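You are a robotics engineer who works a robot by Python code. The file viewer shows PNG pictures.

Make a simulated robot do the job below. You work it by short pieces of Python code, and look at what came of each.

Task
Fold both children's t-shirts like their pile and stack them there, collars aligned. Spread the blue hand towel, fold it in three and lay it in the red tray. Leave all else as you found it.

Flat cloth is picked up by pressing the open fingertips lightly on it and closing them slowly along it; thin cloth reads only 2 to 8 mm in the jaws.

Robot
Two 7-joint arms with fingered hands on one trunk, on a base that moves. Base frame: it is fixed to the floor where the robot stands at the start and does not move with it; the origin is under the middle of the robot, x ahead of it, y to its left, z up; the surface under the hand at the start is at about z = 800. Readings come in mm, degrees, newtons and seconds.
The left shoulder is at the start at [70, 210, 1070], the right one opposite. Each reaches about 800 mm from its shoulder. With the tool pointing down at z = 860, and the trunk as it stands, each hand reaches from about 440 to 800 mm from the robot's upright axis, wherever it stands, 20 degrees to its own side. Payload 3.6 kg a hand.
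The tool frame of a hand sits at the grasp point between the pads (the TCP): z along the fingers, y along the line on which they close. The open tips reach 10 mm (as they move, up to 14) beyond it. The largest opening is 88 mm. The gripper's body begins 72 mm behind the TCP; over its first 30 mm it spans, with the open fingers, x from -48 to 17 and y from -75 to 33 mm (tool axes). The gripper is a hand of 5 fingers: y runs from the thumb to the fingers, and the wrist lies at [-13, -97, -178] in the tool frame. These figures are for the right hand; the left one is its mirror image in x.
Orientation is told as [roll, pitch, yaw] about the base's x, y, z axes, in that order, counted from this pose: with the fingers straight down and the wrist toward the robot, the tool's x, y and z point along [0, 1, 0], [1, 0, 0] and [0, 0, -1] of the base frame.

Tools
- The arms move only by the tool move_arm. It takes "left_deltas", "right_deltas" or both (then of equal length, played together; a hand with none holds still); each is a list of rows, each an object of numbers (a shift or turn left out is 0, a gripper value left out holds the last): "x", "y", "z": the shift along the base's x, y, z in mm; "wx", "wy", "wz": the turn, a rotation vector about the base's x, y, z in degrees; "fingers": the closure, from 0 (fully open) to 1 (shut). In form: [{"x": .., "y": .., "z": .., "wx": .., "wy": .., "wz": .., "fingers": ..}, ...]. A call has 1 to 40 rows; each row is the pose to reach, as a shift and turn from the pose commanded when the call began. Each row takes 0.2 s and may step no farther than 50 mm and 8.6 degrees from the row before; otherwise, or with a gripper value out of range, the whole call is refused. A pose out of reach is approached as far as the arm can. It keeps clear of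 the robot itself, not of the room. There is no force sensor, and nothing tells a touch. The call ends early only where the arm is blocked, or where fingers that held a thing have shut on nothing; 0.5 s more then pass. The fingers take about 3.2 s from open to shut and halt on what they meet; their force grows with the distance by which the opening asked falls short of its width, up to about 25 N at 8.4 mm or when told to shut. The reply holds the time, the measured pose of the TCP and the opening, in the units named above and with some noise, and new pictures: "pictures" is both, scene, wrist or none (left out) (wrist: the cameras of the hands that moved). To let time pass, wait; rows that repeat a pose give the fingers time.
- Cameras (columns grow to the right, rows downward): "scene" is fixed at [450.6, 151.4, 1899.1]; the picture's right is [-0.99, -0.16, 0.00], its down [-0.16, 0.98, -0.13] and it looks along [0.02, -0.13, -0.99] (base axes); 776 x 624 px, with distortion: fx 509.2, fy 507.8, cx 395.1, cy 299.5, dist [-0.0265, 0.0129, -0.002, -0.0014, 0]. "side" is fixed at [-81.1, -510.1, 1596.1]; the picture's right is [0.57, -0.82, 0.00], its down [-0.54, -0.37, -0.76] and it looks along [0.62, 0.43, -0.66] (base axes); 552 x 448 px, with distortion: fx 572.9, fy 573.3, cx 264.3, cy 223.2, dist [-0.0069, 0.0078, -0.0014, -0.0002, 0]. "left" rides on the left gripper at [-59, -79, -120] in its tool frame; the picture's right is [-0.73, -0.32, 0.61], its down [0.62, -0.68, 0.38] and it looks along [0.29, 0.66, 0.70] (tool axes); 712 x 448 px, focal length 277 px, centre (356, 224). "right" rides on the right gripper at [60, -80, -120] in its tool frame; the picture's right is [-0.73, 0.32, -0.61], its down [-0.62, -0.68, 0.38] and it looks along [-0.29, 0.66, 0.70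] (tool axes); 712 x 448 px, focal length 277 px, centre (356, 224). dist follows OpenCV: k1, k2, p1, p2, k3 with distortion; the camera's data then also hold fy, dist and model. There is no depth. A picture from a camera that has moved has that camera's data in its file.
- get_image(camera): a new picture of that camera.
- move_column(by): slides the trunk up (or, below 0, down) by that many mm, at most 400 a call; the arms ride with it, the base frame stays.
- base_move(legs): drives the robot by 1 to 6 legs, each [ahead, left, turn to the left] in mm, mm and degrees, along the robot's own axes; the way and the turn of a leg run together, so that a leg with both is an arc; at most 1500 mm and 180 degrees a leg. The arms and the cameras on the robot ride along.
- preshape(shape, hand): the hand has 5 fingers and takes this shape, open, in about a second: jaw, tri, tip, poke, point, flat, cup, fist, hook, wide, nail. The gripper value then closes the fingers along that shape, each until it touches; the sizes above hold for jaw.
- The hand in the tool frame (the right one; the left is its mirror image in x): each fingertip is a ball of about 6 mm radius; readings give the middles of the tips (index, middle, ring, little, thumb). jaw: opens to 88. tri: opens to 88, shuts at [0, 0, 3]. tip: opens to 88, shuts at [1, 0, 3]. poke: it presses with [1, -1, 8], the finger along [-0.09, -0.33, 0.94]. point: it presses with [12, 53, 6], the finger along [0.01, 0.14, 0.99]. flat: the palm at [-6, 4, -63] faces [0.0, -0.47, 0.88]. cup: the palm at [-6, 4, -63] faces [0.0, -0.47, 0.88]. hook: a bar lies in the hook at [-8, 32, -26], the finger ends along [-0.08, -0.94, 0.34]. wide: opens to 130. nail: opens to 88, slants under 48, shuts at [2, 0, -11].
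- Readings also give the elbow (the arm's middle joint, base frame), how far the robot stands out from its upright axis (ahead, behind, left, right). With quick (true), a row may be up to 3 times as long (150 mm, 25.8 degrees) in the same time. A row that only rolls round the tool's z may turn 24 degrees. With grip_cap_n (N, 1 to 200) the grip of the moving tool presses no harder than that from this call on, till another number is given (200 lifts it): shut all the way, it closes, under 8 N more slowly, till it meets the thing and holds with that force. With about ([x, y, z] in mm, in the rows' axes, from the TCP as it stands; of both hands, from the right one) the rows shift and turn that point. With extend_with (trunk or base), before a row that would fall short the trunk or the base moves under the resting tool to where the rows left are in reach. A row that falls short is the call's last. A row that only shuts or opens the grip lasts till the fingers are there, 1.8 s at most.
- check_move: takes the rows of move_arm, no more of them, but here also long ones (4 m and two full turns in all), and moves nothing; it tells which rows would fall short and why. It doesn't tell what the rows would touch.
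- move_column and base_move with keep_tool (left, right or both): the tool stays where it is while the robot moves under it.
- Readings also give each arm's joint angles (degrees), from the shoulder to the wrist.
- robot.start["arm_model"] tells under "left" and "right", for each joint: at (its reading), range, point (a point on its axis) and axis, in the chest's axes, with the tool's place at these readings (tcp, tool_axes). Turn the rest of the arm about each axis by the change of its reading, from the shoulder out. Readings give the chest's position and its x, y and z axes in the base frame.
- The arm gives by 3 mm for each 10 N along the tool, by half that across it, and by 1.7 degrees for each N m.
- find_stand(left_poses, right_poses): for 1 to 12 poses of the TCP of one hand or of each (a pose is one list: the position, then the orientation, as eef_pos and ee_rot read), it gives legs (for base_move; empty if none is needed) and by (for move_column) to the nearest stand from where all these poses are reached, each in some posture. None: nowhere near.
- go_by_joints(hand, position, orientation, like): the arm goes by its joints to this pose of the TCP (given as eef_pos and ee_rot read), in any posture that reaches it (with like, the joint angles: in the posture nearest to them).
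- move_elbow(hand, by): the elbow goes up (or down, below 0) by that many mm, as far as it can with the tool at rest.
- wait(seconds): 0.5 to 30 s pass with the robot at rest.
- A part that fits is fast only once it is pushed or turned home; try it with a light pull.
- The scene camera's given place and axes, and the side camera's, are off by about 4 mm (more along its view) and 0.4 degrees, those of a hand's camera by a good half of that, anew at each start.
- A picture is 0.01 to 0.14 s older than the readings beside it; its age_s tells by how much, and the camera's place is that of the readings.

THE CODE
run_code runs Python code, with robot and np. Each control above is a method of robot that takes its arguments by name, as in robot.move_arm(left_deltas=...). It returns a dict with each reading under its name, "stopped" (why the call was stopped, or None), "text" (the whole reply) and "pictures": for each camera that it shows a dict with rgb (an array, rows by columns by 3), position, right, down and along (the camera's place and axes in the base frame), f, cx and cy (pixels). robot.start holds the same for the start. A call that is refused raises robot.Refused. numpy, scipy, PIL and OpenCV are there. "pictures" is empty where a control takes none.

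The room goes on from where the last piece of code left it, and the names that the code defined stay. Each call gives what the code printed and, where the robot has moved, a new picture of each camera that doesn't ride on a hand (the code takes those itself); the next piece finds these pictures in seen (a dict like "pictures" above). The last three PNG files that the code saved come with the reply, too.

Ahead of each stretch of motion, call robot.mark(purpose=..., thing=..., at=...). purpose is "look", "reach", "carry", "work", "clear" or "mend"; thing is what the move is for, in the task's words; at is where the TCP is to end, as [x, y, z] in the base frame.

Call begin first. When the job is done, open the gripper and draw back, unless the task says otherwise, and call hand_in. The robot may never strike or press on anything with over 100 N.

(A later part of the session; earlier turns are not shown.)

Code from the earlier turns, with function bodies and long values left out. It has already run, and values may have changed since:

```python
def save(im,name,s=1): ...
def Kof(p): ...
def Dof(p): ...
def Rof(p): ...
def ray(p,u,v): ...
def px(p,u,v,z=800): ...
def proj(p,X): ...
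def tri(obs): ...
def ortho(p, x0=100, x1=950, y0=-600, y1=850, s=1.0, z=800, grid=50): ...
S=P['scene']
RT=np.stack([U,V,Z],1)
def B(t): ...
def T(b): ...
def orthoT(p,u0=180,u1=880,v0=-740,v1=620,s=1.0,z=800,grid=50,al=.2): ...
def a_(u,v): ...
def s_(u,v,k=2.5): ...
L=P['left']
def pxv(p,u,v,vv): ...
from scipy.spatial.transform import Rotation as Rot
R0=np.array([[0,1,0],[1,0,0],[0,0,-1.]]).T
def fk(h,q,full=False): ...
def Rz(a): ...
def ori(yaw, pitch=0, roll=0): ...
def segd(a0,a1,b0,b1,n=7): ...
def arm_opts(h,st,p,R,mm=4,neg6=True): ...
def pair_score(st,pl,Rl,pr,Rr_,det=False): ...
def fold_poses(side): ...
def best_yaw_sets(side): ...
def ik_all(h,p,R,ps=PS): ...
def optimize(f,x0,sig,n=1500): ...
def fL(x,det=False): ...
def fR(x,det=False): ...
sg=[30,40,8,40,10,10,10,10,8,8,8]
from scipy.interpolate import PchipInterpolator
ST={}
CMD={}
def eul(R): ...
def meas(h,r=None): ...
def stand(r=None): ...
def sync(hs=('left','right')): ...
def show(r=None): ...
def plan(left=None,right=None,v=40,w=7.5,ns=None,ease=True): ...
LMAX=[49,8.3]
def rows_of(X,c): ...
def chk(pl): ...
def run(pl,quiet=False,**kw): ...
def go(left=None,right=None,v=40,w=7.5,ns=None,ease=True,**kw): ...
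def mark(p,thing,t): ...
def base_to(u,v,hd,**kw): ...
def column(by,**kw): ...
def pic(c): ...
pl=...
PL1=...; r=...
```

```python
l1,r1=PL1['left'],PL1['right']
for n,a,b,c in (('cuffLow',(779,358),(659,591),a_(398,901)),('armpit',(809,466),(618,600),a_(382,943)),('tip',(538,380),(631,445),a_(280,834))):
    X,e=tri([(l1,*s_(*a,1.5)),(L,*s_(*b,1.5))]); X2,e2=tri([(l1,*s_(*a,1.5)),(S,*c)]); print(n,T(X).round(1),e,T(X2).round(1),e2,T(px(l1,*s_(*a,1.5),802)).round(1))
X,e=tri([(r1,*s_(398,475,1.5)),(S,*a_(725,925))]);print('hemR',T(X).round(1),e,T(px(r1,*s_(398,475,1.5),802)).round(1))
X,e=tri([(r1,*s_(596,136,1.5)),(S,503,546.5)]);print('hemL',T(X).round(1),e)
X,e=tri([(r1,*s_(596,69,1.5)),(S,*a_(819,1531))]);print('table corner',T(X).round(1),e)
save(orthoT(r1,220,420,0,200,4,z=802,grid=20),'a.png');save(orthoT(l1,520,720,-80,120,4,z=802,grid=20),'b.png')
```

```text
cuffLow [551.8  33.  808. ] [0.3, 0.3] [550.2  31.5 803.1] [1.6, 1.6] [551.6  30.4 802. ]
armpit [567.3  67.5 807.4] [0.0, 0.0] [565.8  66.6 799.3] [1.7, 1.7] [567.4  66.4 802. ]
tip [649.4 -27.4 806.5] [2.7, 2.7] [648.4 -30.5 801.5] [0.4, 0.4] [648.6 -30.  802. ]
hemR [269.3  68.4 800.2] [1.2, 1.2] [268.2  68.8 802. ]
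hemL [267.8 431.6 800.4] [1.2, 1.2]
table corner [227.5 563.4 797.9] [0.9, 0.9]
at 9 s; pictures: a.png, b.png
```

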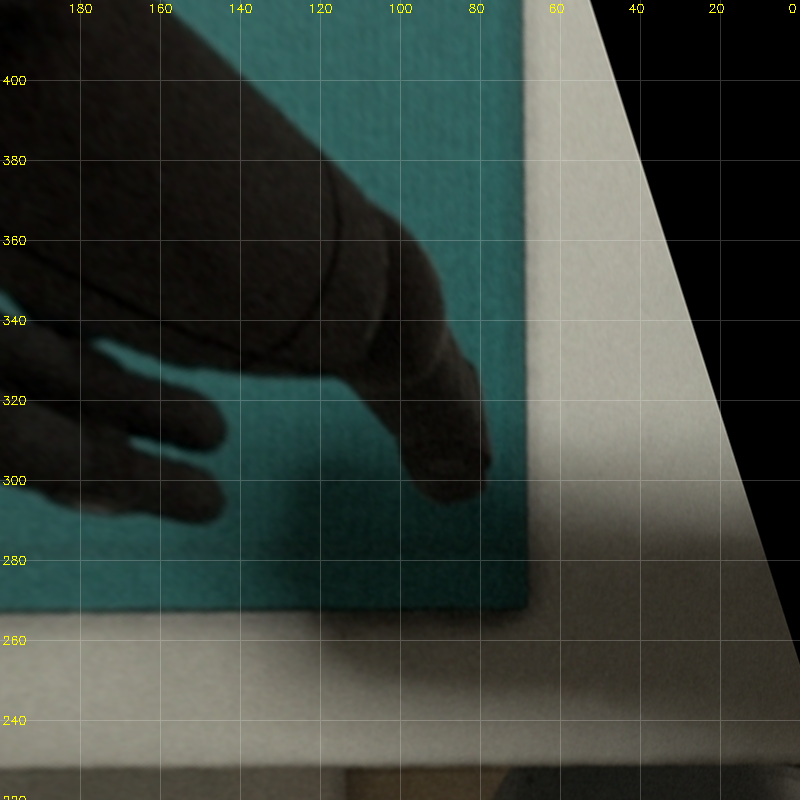

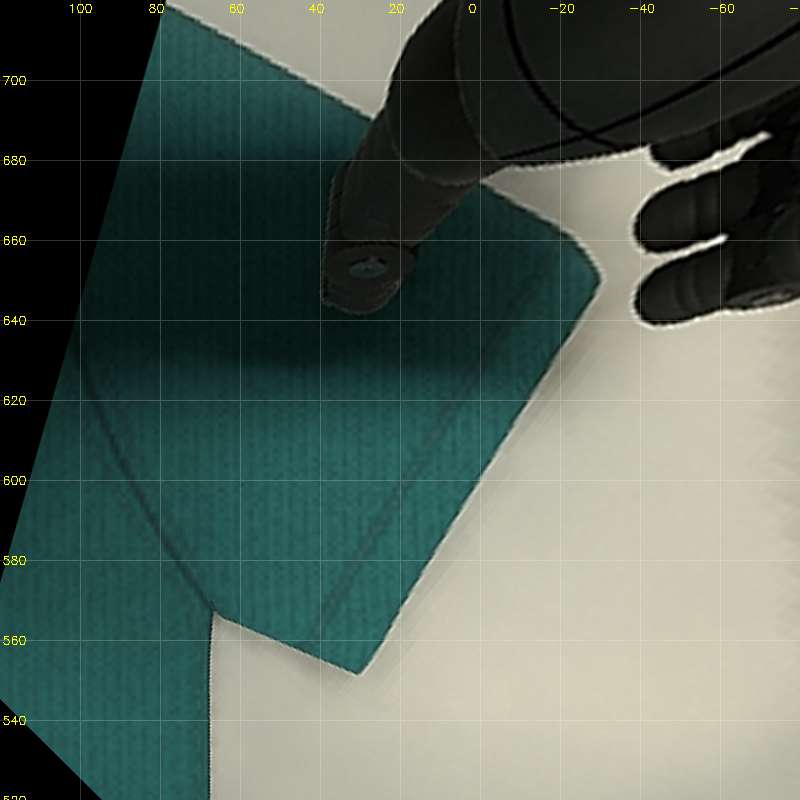

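```python
sync()
mark('reach','teal t-shirt',(285,96,810))
r=go(left=[(628,20,820,-88,0,0,.48),(628,20,810,-88,0,0,.48)],right=[(285,96,820,90,0,0,.6),(285,96,810,90,0,0,.6)],v=[20,8],pictures='wrist')
print(r['left_fingertips'],r['right_fingertips'])
PL2=r['pictures']; save(PL2['left']['rgb'][150:,200:560],'a.png',3); save(PL2['right']['rgb'][150:,200:560],'b.png',3)
```

```text
t 10.3 stopped None stand [  42.3   91.8  -12.2 1255.2]
  left [628.   19.7 811.5 -88.    0.2   0.2] err [-0.  -0.3  1.5] gap 46.0 q [ 64  17 -94  47 116 -42 -66] elb [ 431.  284. 1121.]
  right [284.7  96.4 811.1  90.3   0.1  -0.4] err [-0.3  0.4  1.1] gap 35.4 q [  74   13 -131  114   30  -25   32] elb [ 336. -241. 1152.]
[[-4.5, 29.8, 3.5], [9.2, 29.2, 4.0], [22.7, 30.0, 0.0], [36.5, 31.2, -10.1], [0.4, -30.4, 3.5]] [[4.5, 23.0, 3.4], [-8.8, 23.0, 3.0], [-23.0, 24.0, -0.3], [-36.1, 25.8, -9.8], [-0.7, -24.1, 2.0]]
at 10 s; pictures: scene, side, a.png, b.png
```

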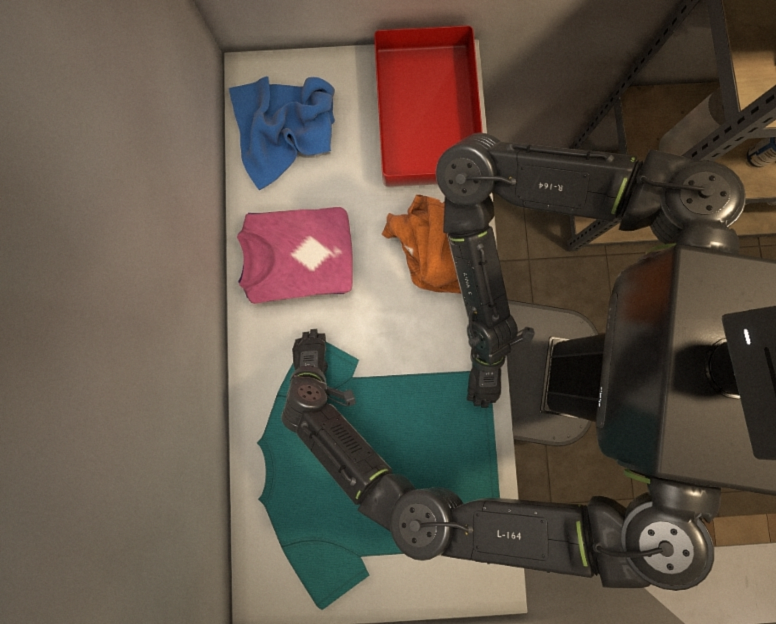

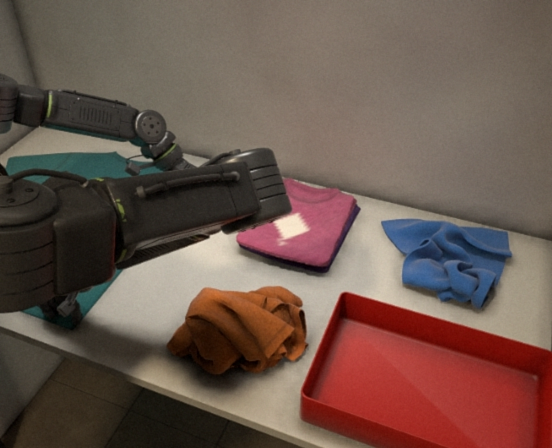

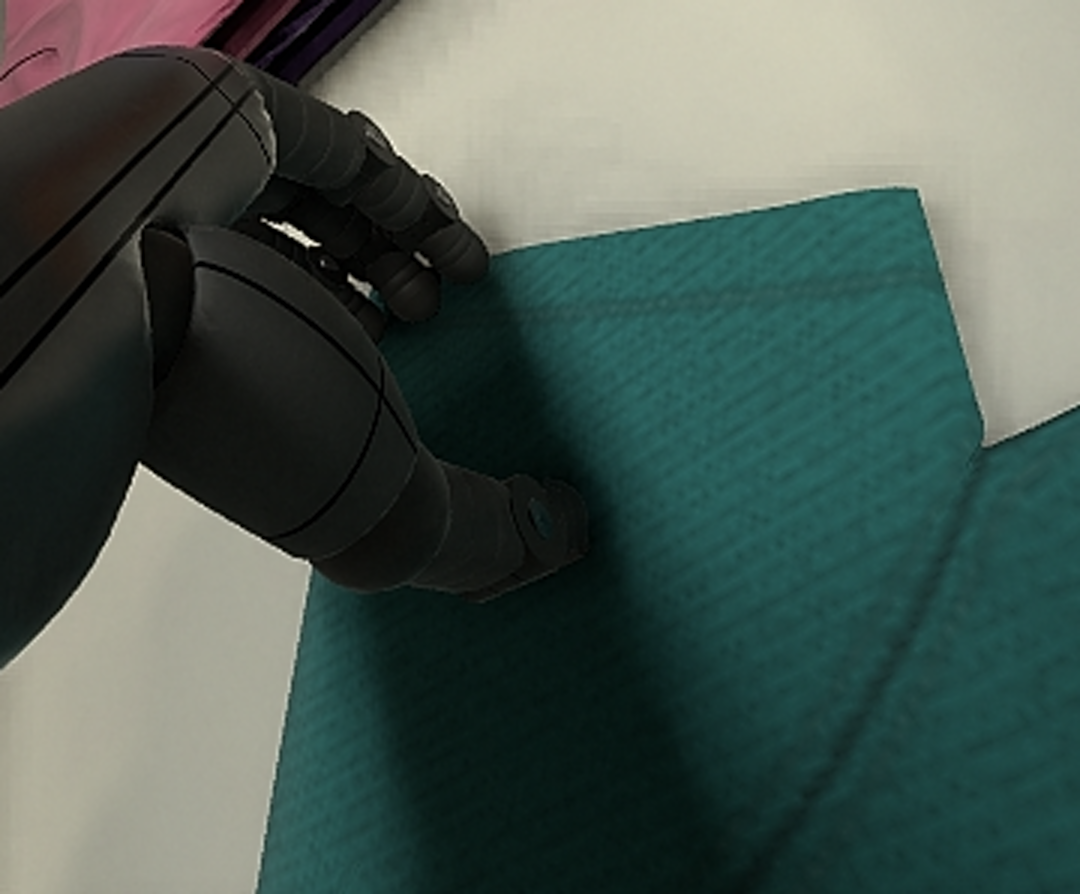

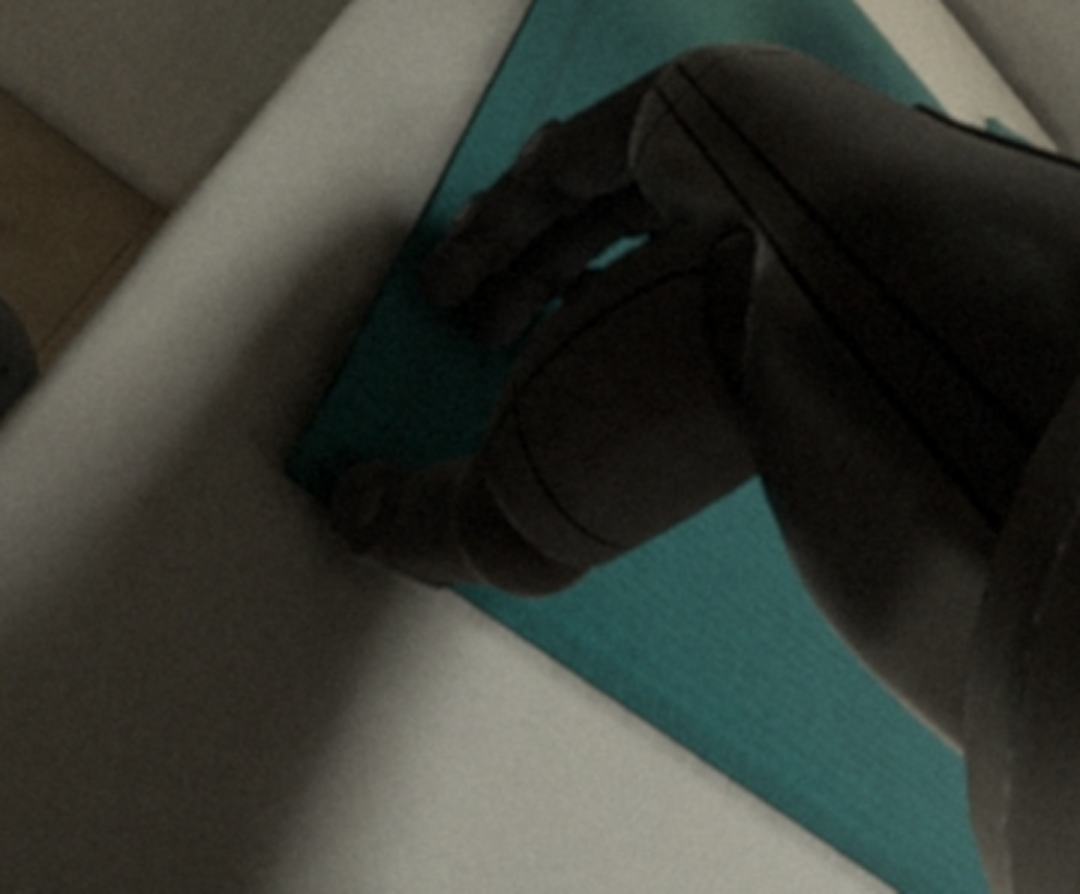

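```python
mark('work','teal t-shirt',(285,112,809))
r=go(left=[(628,20,809,-88,0,0,.48),(628,41,809,-88,0,0,1),(628,41,809,-88,0,0,1)],right=[(285,96,808.5,90,0,0,.6),(285,112,808.5,90,0,0,1),(285,112,808.5,90,0,0,1)],ns=[1,10,1],ease=False,pictures='wrist')
print(r['left_fingertips'],r['right_fingertips'])
def gam(im,g=.6): return (255*(im/255.)**g).astype(np.uint8)
def wr(r=None,g=.65):
    ims=[gam(((r or {}).get('pictures',{}).get(h) or pic(h))['rgb'],g) for h in ('left','right')]
    save(np.vstack([ims[0][100:],ims[1][100:]]),'w.png',1.7)
wr(r)
```

```text
t 13.5 stopped None stand [  42.3   91.8  -12.2 1255.3]
  left [627.6  40.2 811.3 -88.    0.2   0.1] err [-0.4 -0.8  2.3] gap 4.2 q [ 65  20 -96  50 119 -41 -68] elb [ 433.  302. 1125.]
  right [284.9 113.  810.9  90.3   0.3  -0.3] err [-0.1  1.   2.4] gap 5.3 q [  70   13 -127  112   35  -28   26] elb [ 331. -236. 1136.]
[[-9.1, 7.9, 2.8], [9.6, 6.2, 2.2], [22.6, 3.0, 0.1], [35.0, 4.4, -10.0], [-1.4, 6.5, -3.6]] [[7.7, 10.1, 2.9], [-9.0, 7.2, 3.1], [-22.4, 3.5, 0.6], [-35.3, 4.3, -10.5], [0.5, 1.1, -0.9]]
at 14 s; pictures: scene, side, w.png
```

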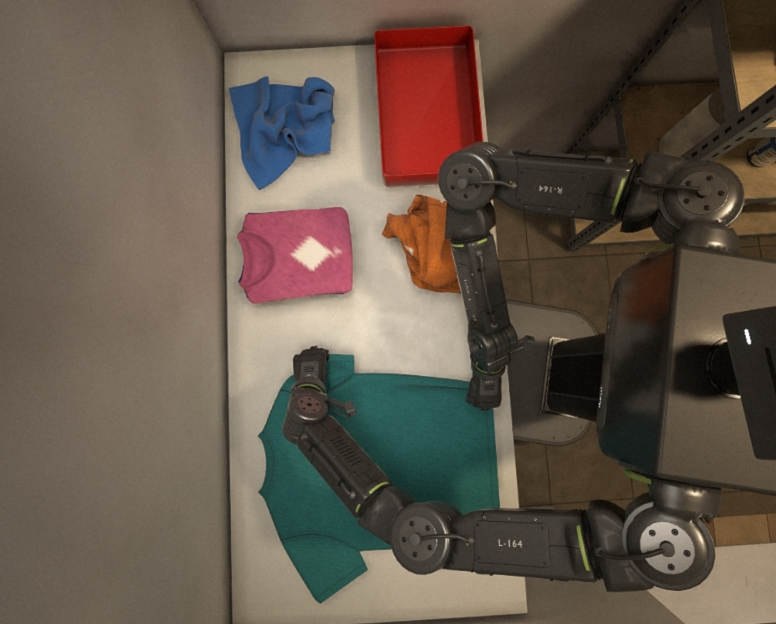

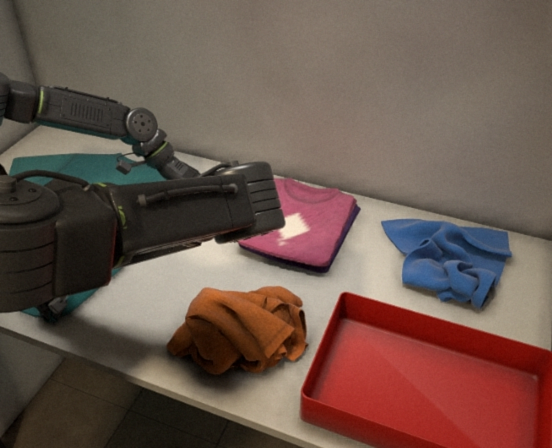

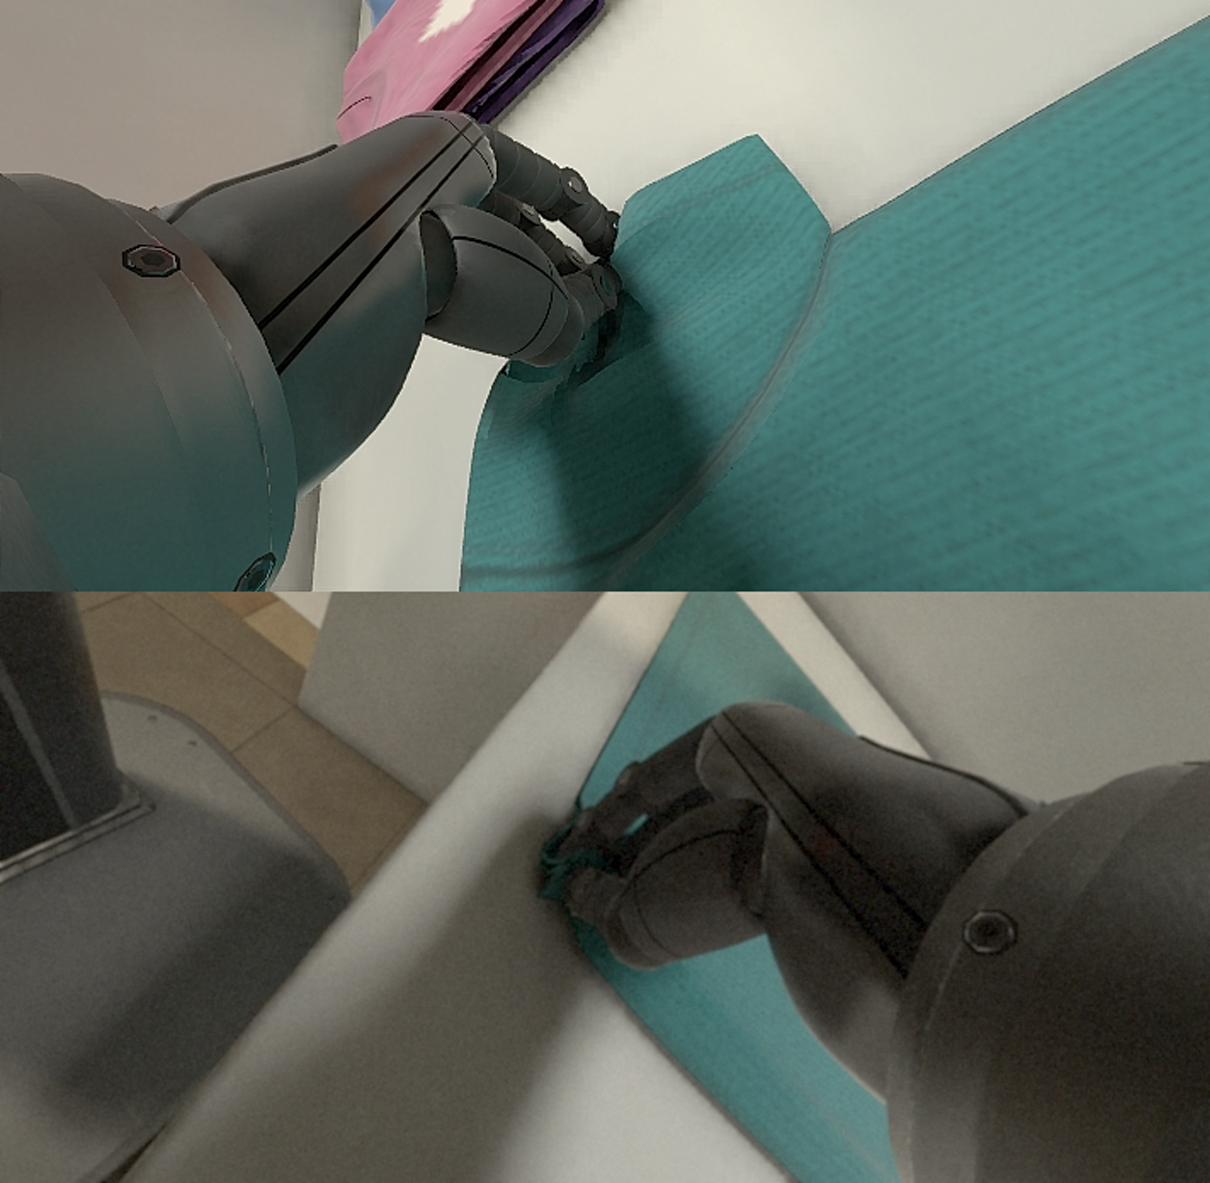

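```python
save(orthoT(seen['scene'],200,850,-120,600,1.6,z=803),'a.png')
```

```text
at 14 s; pictures: a.png
```

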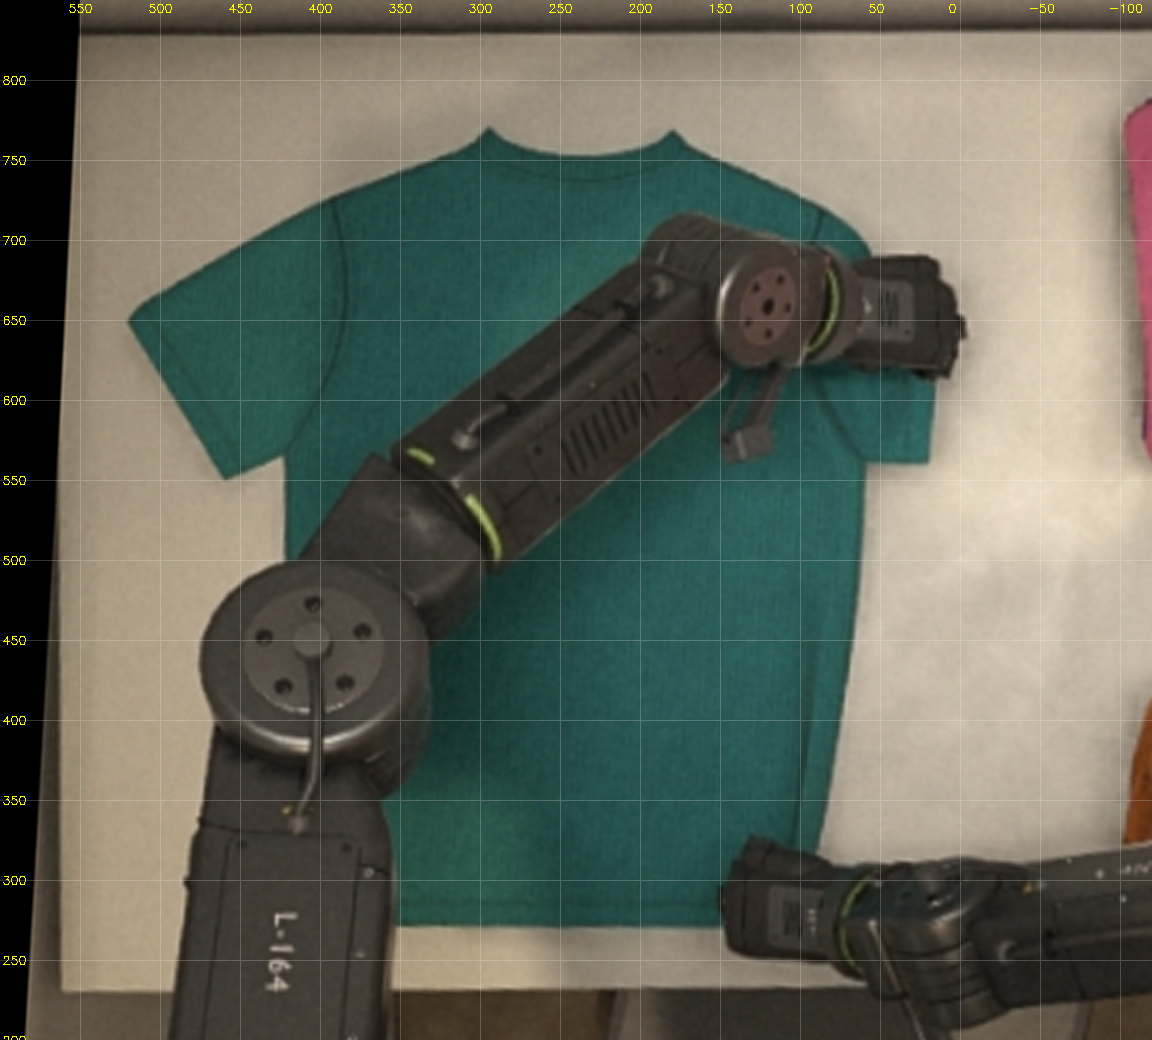

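```python
def elb(pl):
    st=stand(); Rb=Rz(st[2]); o=np.array([st[0],st[1],st[3]])
    for h,X in pl.items():
        out=[];q=np.array(ST['r'][h+'_joint angles'])
        for x in X:
            r=ik_all(h,Rb.T@(x[:3]-o),Rb.T@ori(*x[3:6]))
            if r is None: out.append('X');continue
            Q,EL,W,m,PP=r;E=EL@Rb.T+o; k=(m>0)&(np.abs(Q-q).max(1)<70)
            if not k.any(): out.append('x');continue
            c=np.where(k,((Q-q)**2).sum(1)-20*np.minimum(m,15),1e9); i=c.argmin(); q=Q[i]
            out.append((int(E[i,1]),int(E[k,1].max() if h=='left' else E[k,1].min()),int(m[i])))
        print(h,'elbow v (likely, worst), margin:',out[::max(1,len(out)//7)],out[-1],q.round())
pl=plan(left=[(628,62,860,-88,0,0,1),(628,148,900,-88,3,0,1),(629,228,862,-88,8,0,1),(630,256,822,-88,10,0,1)],
        right=[(285,120,832,90,0,0,1),(285,152,850,90,-8,0,1),(285,178,836,90,-16,0,1),(286,188,820,90,-20,0,1)],v=25)
elb(pl)
if chk(pl):
    mark('work','teal t-shirt',(630,256,822))
    r=run(pl,pictures='wrist'); wr(r)
    save(orthoT(pic('scene'),200,850,-120,600,1.6,z=803),'a.png')
```

```text
left elbow v (likely, worst), margin: [(305, 307, 23), (325, 328, 27), (342, 345, 30), (363, 365, 32), (385, 387, 34), (406, 407, 35), (422, 423, 34), (434, 435, 33), (442, 443, 31), (446, 446, 29), (446, 446, 27), (439, 439, 25), (432, 432, 23)] (432, 432, 23) [  55.   45.  -82.   50.  137.  -57. -100.]
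right elbow v (likely, worst), margin: [(-227, -266, 17), (-226, -264, 18), (-222, -262, 19), (-213, -253, 19), (-197, -239, 20), (-180, -222, 21), (-164, -207, 22), (-149, -193, 19), (-134, -178, 17), (-119, -164, 14), (-106, -151, 11), (-93, -139, 9), (-87, -133, 8)] (-87, -133, 8) [  76.  -14. -126.   98.   62.  -46.   24.]
check: 13 rows; every row is in reach
t 16.8 stopped None stand [  42.3   91.8  -12.2 1254.8]
  left [630.4 256.8 822.3 -88.1   9.9   0.3] err [0.4 0.8 0.3] gap 1.5 q [  56   46  -83   53  137  -56 -100] elb [ 386.  437. 1127.]
  right [286.2 188.5 819.6  90.3 -19.9   0. ] err [ 0.2  0.5 -0.4] gap 5.1 q [  62   -8 -114   98   55  -59   15] elb [ 335. -121. 1105.]
at 19 s; pictures: scene, side, w.png, a.png
```

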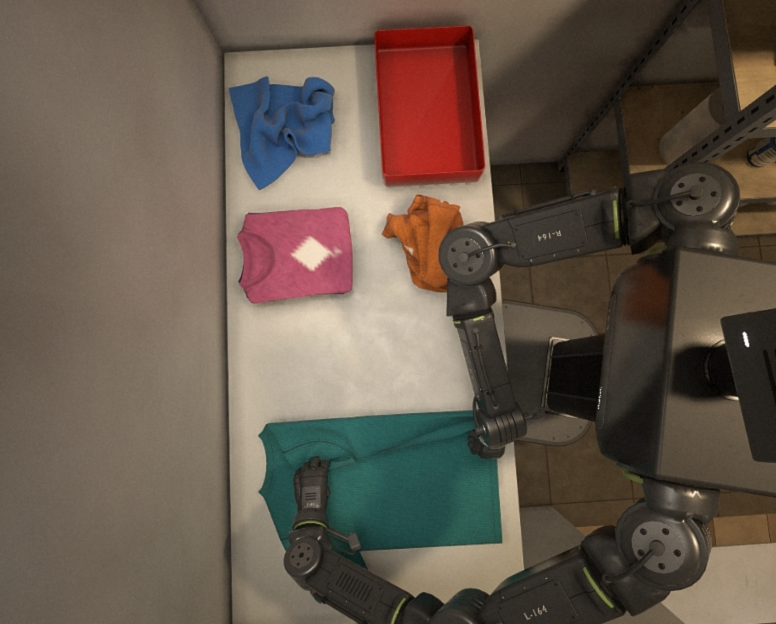

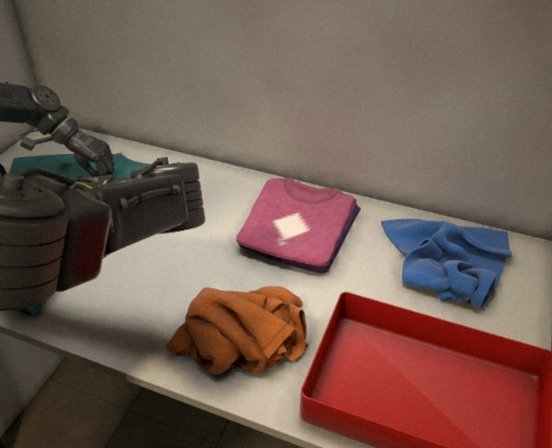

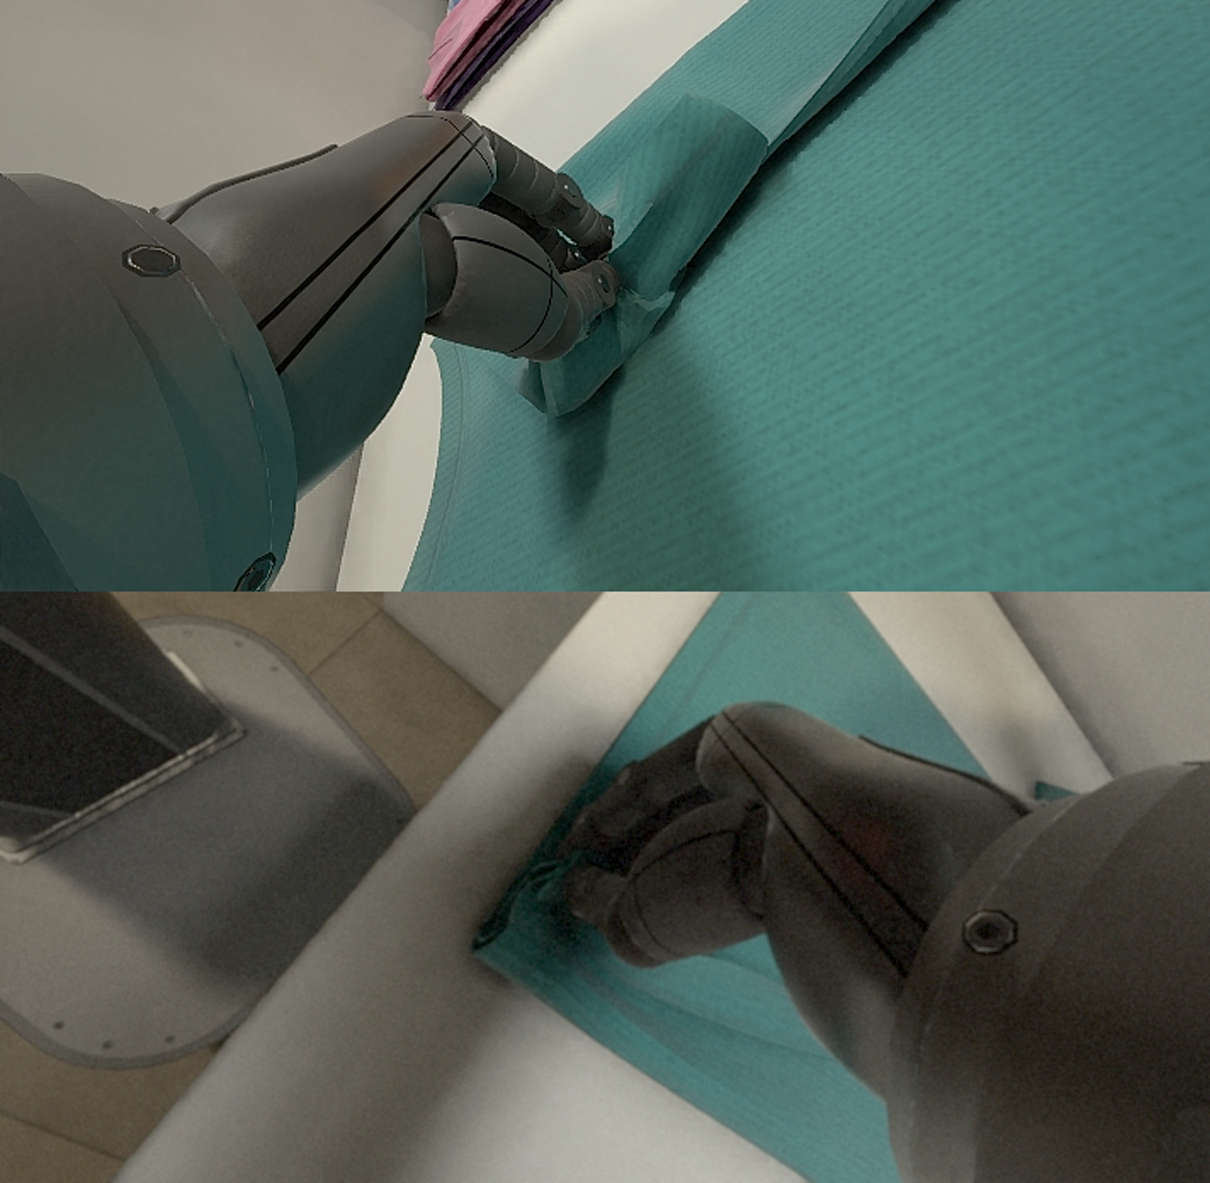

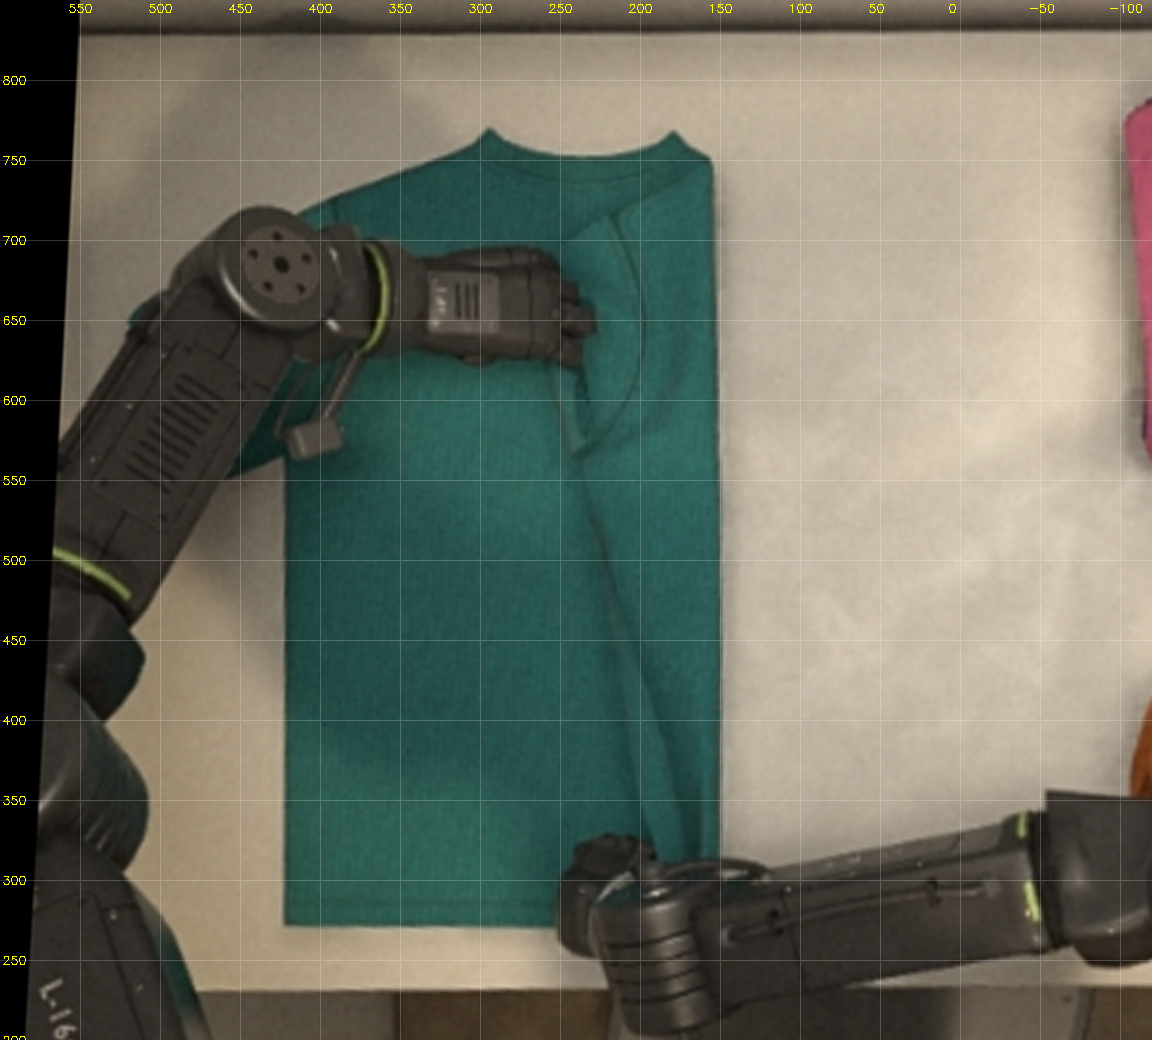

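```python
mark('clear','teal t-shirt',(300,250,870))
pl=plan(left=[(630,256,822,-88,6,0,.65),(630,300,826,-85,0,0,.6),(630,320,875,-70,0,0,.55)],
        right=[(286,190,822,90,-6,0,.68),(286,232,822,90,0,0,.65),(300,255,875,85,0,0,.62)],v=20)
elb(pl)
if chk(pl):
    r=run(pl,pictures='wrist'); wr(r)
    save(orthoT(pic('scene'),200,850,-120,600,1.6,z=803),'a.png')
```

```text
left elbow v (likely, worst), margin: [(433, 433, 23), (433, 433, 23), (433, 433, 23), (434, 434, 24), (434, 434, 24), (435, 435, 25), (440, 440, 25), (451, 451, 25), (460, 460, 26), (475, 475, 28), (492, 492, 32), (500, 500, 34)] (500, 500, 34) [ 57.  61. -79.  73. 116. -47. -66.]
right elbow v (likely, worst), margin: [(-120, -137, 16), (-128, -145, 17), (-136, -153, 19), (-144, -161, 20), (-152, -169, 21), (-159, -176, 23), (-158, -176, 23), (-143, -161, 20), (-131, -149, 18), (-124, -141, 16), (-121, -136, 16), (-122, -135, 16)] (-122, -135, 16) [  67.   -7. -112.  101.   47.  -43.   27.]
check: 12 rows; every row is in reach
t 23.7 stopped None stand [  42.3   91.8  -12.2 1254.7]
  left [628.6 320.2 876.2 -69.9  -0.1   0. ] err [-1.4  0.2  1.2] gap 39.2 q [ 67  63 -94  75 124 -42 -68] elb [ 357.  501. 1187.]
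  right [300.3 255.6 875.   85.2  -0.    0. ] err [0.3 0.6 0. ] gap 30.6 q [ 45  -3 -94 102  42 -60   7] elb [ 286. -135. 1039.]
at 24 s; pictures: scene, side, w.png, a.png
```

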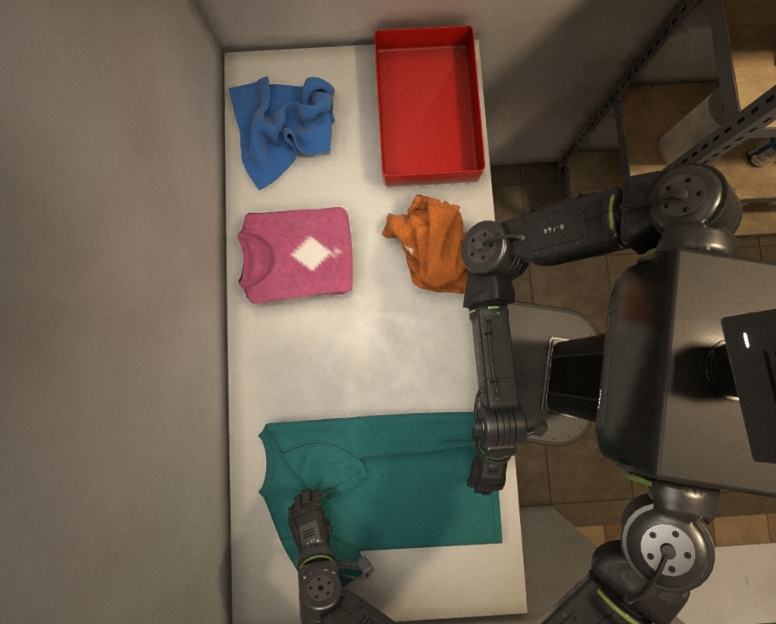

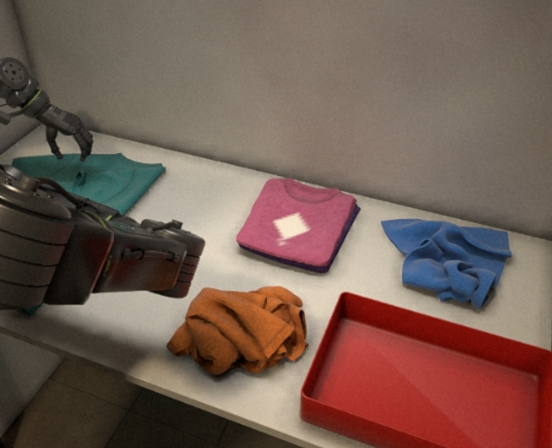

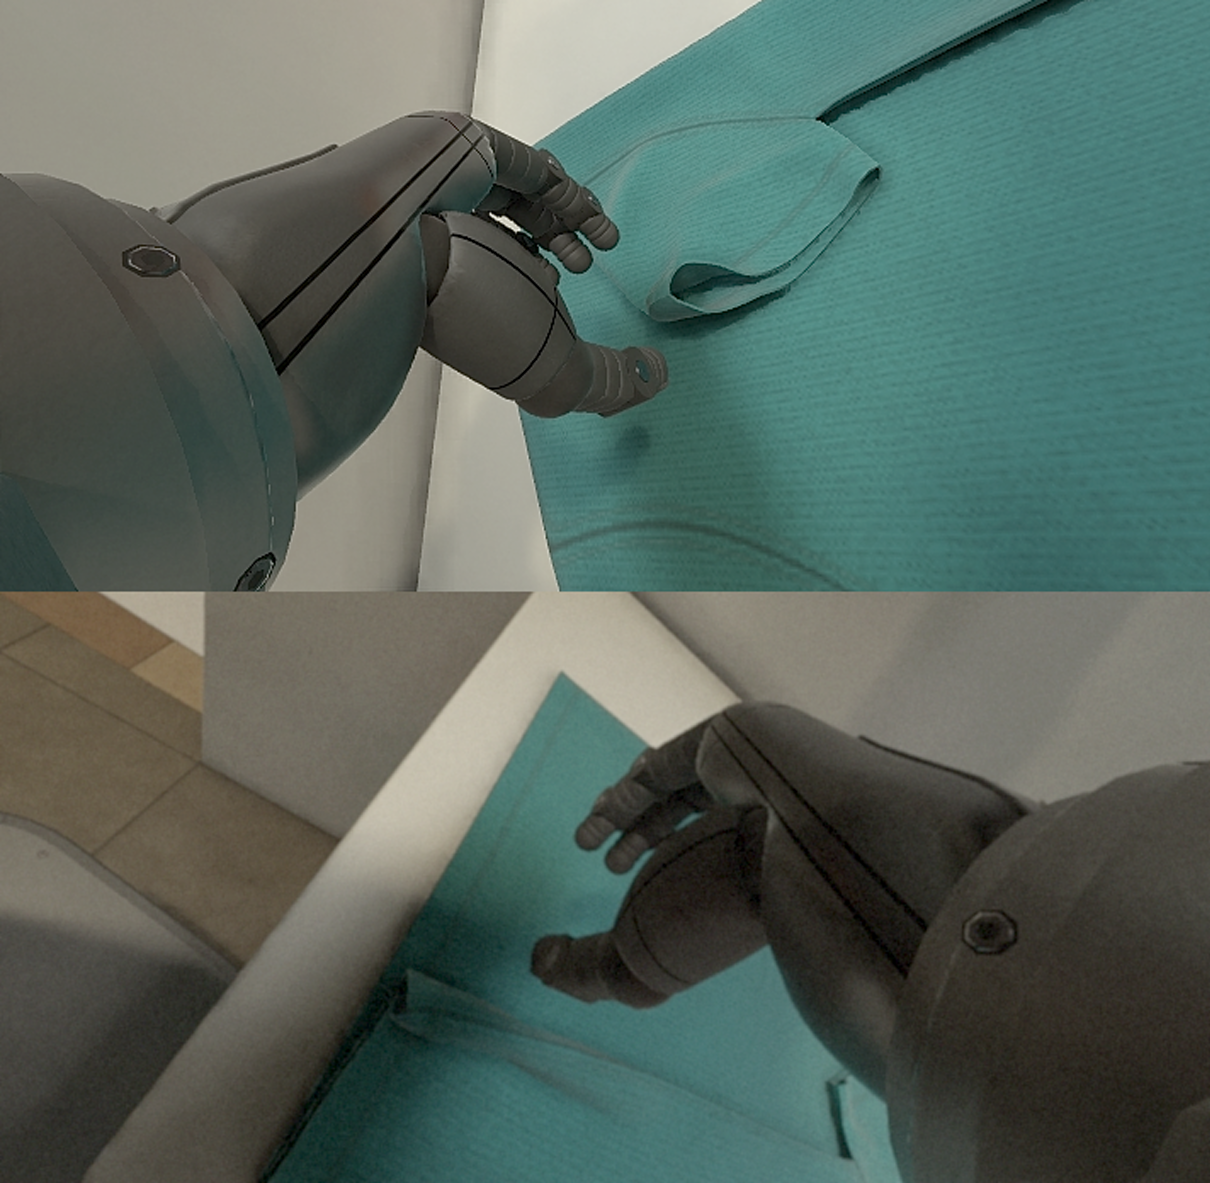

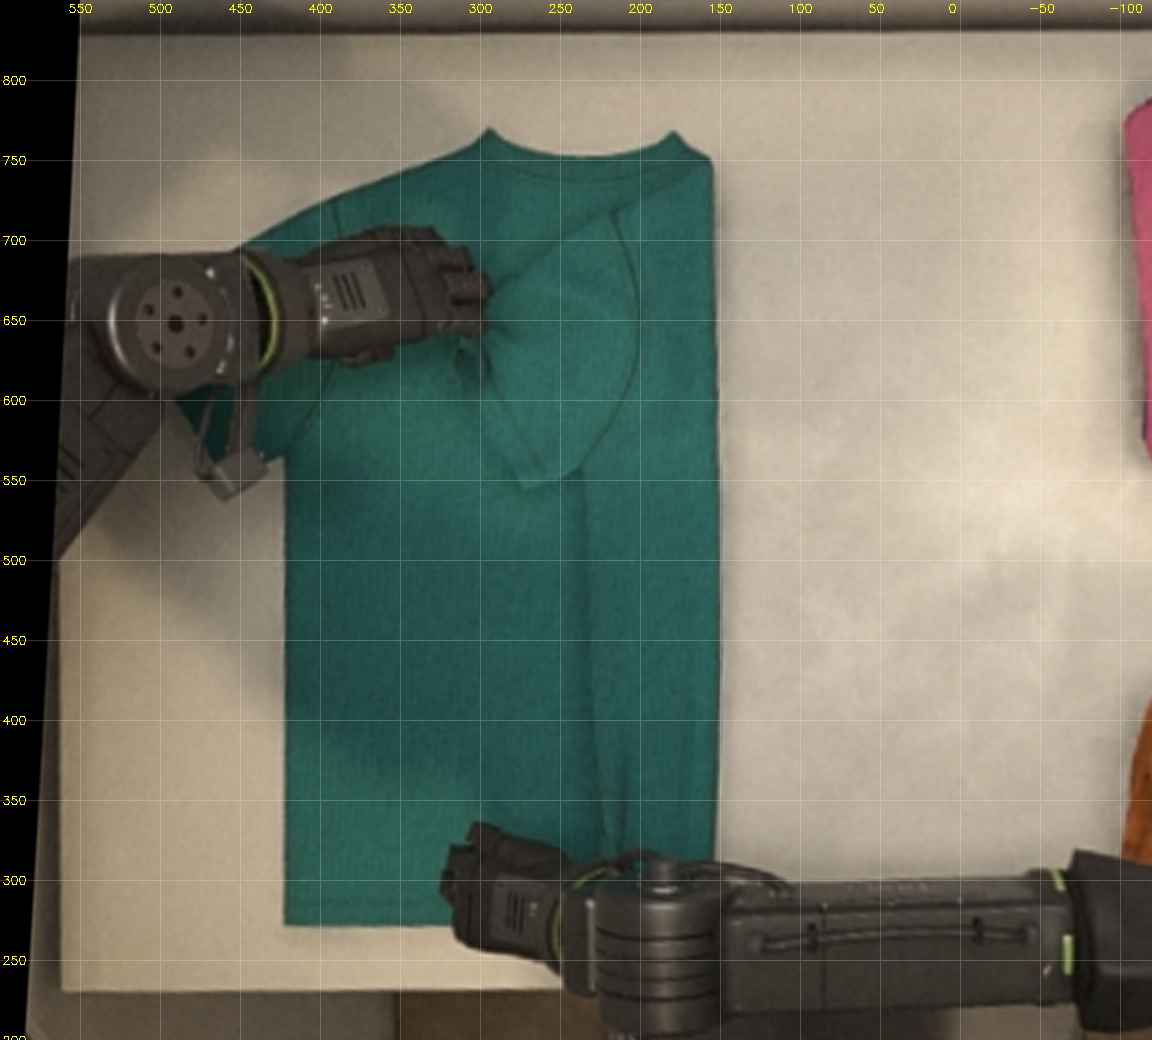

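```python
def sim(h,X,st,q,verbose=False):
    # follow the nearest posture along the rows; returns min margin, max/min elbow v, last q, elbows
    Rb=Rz(st[2]); o=np.array([st[0],st[1],st[3]]); q=np.array(q,float); ms=[];Es=[];Ws=[]
    for x in X:
        r=ik_all(h,Rb.T@(np.array(x[:3])-o),Rb.T@ori(*x[3:6]))
        if r is None: return None
        Q,EL,W,m,PP=r;E=EL@Rb.T+o
        c=((Q-q)**2).sum(1)-20*np.minimum(m,15)+np.where(m<0,1e5,0); i=c.argmin(); q=Q[i]; ms.append(m[i]);Es.append(E[i]);Ws.append(Rb@W+o)
    return np.array(ms),np.array(Es),q,np.array(Ws)
def safe(pl,lim=490):
    ok=True
    for h,X in pl.items():
        s=sim(h,X,stand(),ST['r'][h+'_joint angles'])
        if s is None: print(h,'model: out of reach'); ok=False; continue
        ms,E,q,W=s; print(h,'margin',ms.min().round(),'elbow v',E[:,1].min().round(),E[:,1].max().round(),'z',E[:,2].min().round(),'wrist u/v',W[:,0].max().round(),W[:,1].min().round(),W[:,1].max().round(),'q',q.round())
        if (E[:,1].max()>max(lim,E[0,1]+3)) or E[:,1].min()<-625 or W[:,1].max()>515 or W[:,0].max()>785 or W[:,1].min()<-650: ok=False; print('  TOO NEAR A WALL')
    return chk(pl) and ok
def FPL(): return [((287,394,810),(635,474,810)),((287,337,850),(635,337,900)),((287,302,820),(635,230,822))]
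def fL2(x,det=False):
    st=x[:4]
    if st[0]>55 or st[3]>1400: return -999
    o=[(ori(x[4]),ori(x[5])),(ori((x[4]+x[6])/2,x[8]/2),ori((x[5]+x[7])/2,x[9]/2)),(ori(x[6],x[8]),ori(x[7],x[9]))]
    sc=min(pair_score(st,f,of,n,on,det) for (n,f),(on,of) in zip(FPL(),o))
    return min(sc,18)-.05*(abs(x[4]+x[6]-180)+abs(x[5]+x[7]-180))-.03*abs(x[4]-90)-.03*abs(x[5]-90)-.05*(abs(x[8]-10)+abs(x[9]))-.02*abs(st[3]-1255)
for x0 in ([50,160,5,1255,85,85,95,85,20,-25],[50,100,15,1255,90,60,90,60,10,-15],[40,200,-10,1255,90,70,90,70,10,-15]):
    x,f=optimize(fL2,x0,sg[:10],1500); print('L',x.round(),round(f,1)); fL2(x,True)
```

```text
L [  34.  152.   -2. 1275.   91.   88.   89.   87.   12.  -40.] 11.8
 L [  72.   16. -132.   36.   82.  -66.  126.] [ 389.  418. 1165.] psi -168.0 48.0 84.0 | R [ 33.  -8. -89.  78.  38. -51.  -8.] [ 263.   10. 1026.] psi 84.0 138.0 156.0 d 113.0
 L [  90.   19. -130.   61.   97.  -66.  131.] [ 406.  433. 1255.] psi 42.0 54.0 72.0 | R [  74.   -6. -127.   99.   24.  -26.   58.] [ 382.  -10. 1174.] psi 54.0 78.0 156.0 d 191.0
 L [  76.    7. -130.   38.  120.  -53.  114.] [ 400.  368. 1181.] psi 42.0 54.0 132.0 | R [  66.    4. -127.  100.    3.  -22.   66.] [ 369.  -64. 1133.] psi 60.0 84.0 156.0 d 182.0
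L [  48.  109.   11. 1236.   87.   75.   94.   35.   10.  -13.] 12.3
 L [  77.   11. -129.   40.   73.  -62.  113.] [ 356.  420. 1149.] psi -180.0 54.0 174.0 | R [ 47.  -5. -97.  86.  32. -52.  26.] [ 358.   14. 1029.] psi 72.0 120.0 156.0 d 92.0
 L [  94.   10. -130.   67.   77.  -64.  111.] [ 370.  417. 1239.] psi 42.0 54.0 78.0 | R [  83.   -5. -127.  106.   21.  -34.   76.] [ 436.   22. 1179.] psi 48.0 72.0 162.0 d 140.0
 L [  76.   -0. -116.   50.   69.  -59.   90.] [ 370.  357. 1152.] psi -174.0 72.0 132.0 | R [  70.    7. -124.  108.   11.  -31.   65.] [ 435.  -46. 1118.] psi 54.0 84.0 156.0 d 116.0
L [  54.  131.    4. 1269.   88.   82.   94.   81.   11.  -39.] 12.5
 L [  74.   16. -128.   43.   72.  -65.  124.] [ 383.  432. 1167.] psi -174.0 54.0 90.0 | R [ 33.  -7. -90.  81.  29. -52.   7.] [ 297.    6. 1018.] psi 84.0 138.0 156.0 d 119.0
 L [  91.   16. -130.   63.   95.  -65.  125.] [ 402.  430. 1255.] psi 42.0 54.0 72.0 | R [  75.   -6. -127.  102.   19.  -31.   67.] [ 419.    5. 1173.] psi 54.0 78.0 156.0 d 184.0
 L [  76.    3. -131.   38.  119.  -54.  107.] [ 400.  360. 1179.] psi 42.0 54.0 126.0 | R [  67.    4. -127.  102.    3.  -24.   67.] [ 411.  -52. 1131.] psi 60.0 84.0 156.0 d 169.0
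at 24 s; pictures: none, as the robot has not moved
```

```python
def ride(x,s0,s1):
    x=np.array(x,float).copy(); p=Rz(s0[2]).T@(x[:3]-[s0[0],s0[1],s0[3]]); x[:3]=Rz(s1[2])@p+[s1[0],s1[1],s1[3]]; x[3]+=s1[2]-s0[2]; return x
def lin(ps,n=8):
    A=np.array(ps,float); return PchipInterpolator(np.arange(len(A)),A,axis=0)(np.linspace(0,len(A)-1,n*(len(A)-1)+1))
def simseq(h,ps,st,q,name=''):
    s=sim(h,lin(ps),st,q)
    if s is None: print(name,h,'unreachable'); return q
    ms,E,q,W=s; print(name,h,'margin',ms.min().round(),'elb v',E[:,1].min().round(),E[:,1].max().round(),'end',E[-1].round(),'wrist v',W[:,1].max().round(),'q',q.round()); return q
s0=stand(); s1=np.array([52,125,3,s0[3]])
ql=ST['r']['left_joint angles'];qr=ST['r']['right_joint angles']
l_a=[CMD['left'],(640,310,885,-30,0,0,.55),(650,290,890,20,0,0,.55)]
ql=simseq('left',l_a,s0,ql,'turn')
lb=ride(l_a[-1],s0,s1); rb=ride(CMD['right'],s0,s1); print(lb.round(),rb.round())
ql=simseq('left',[lb,(633,474,850,80,0,0,.55),(633,474,810,80,0,0,.55)],s1,ql,'appr')
qr=simseq('right',[rb,(287,397,850,90,0,0,.68),(287,397,810,90,0,0,.68)],s1,qr,'appr')
simseq('left',[(633,448,810,80,0,0,1),(633,337,900,75,-15,0,1),(633,230,822,65,-28,0,1),(633,185,824,60,-28,0,1)],s1,ql,'fold')
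simseq('right',[(287,375,810,90,0,0,1),(287,337,850,90,5,0,1),(287,300,820,90,12,0,1),(287,255,822,90,0,0,1)],s1,qr,'fold')
```

```text
turn left margin 18.0 elb v 473.0 517.0 end [ 388.  473. 1195.] wrist v 415.0 q [  75.   55. -103.   96.   36.  -63.   96.]
[586. 476. 890.  35.   0.   0.   1.] [258. 350. 875. 100.   0.   0.   1.]
appr left margin 1.0 elb v 462.0 584.0 end [ 365.  462. 1136.] wrist v 430.0 q [  67.   26. -102.   51.   50.  -74.  120.]
appr right margin 13.0 elb v -30.0 12.0 end [ 322.   12. 1032.] wrist v 300.0 q [ 42. -10. -97.  80.  37. -49.  11.]
fold left margin 0.0 elb v 330.0 467.0 end [ 401.  330. 1159.] wrist v 355.0 q [  74.    0. -115.   41.   88.  -64.  103.]
fold right margin 17.0 elb v -136.0 -11.0 end [ 320. -133. 1018.] wrist v 278.0 q [ 39.  17. -93. 111.  32. -54.   9.]
at 24 s; pictures: none, as the robot has not moved
```

```python
s1=np.array([52,125,3,s0[3]])
la=ride((628,455,875,76,0,0,.55),s1,s0); ra=ride((292,385,865,90,0,0,.68),s1,s0); print(la.round(),ra.round())
pl=plan(left=[(668,268,885,-35,0,0,.55),la],right=[(CMD['right']*.75+ra*.25),ra])
if safe(pl,503):
    mark('reach','teal t-shirt',(628,455,875))
    run(pl)
```

```text
[685. 259. 875.  61.   0.   0.   1.] [342. 280. 865.  75.   0.   0.   1.]
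left margin 0.0 elbow v 363.0 499.0 z 1180.0 wrist u/v 626.0 181.0 407.0 q [  79.   32. -111.   69.   56.  -79.  124.]
right margin 16.0 elbow v -134.0 -107.0 z 1039.0 wrist u/v 329.0 158.0 183.0 q [ 46.  -7. -93.  91.  38. -58.  13.]
check: 19 rows; every row is in reach
t 28.0 stopped None stand [  42.3   91.8  -12.2 1253.3]
  left [683.2 258.5 875.6  60.6  -0.2   0.3] err [-1.5 -0.7  0.6] gap 39.2 q [  79   34 -109   72   54  -81  124] elb [ 443.  367. 1190.]
  right [342.3 280.6 864.6  75.3  -0.1   0. ] err [ 0.3  0.8 -0.4] gap 27.5 q [ 41  -8 -89  91  36 -61   9] elb [ 273. -104. 1027.]
at 28 s; pictures: scene, side
```

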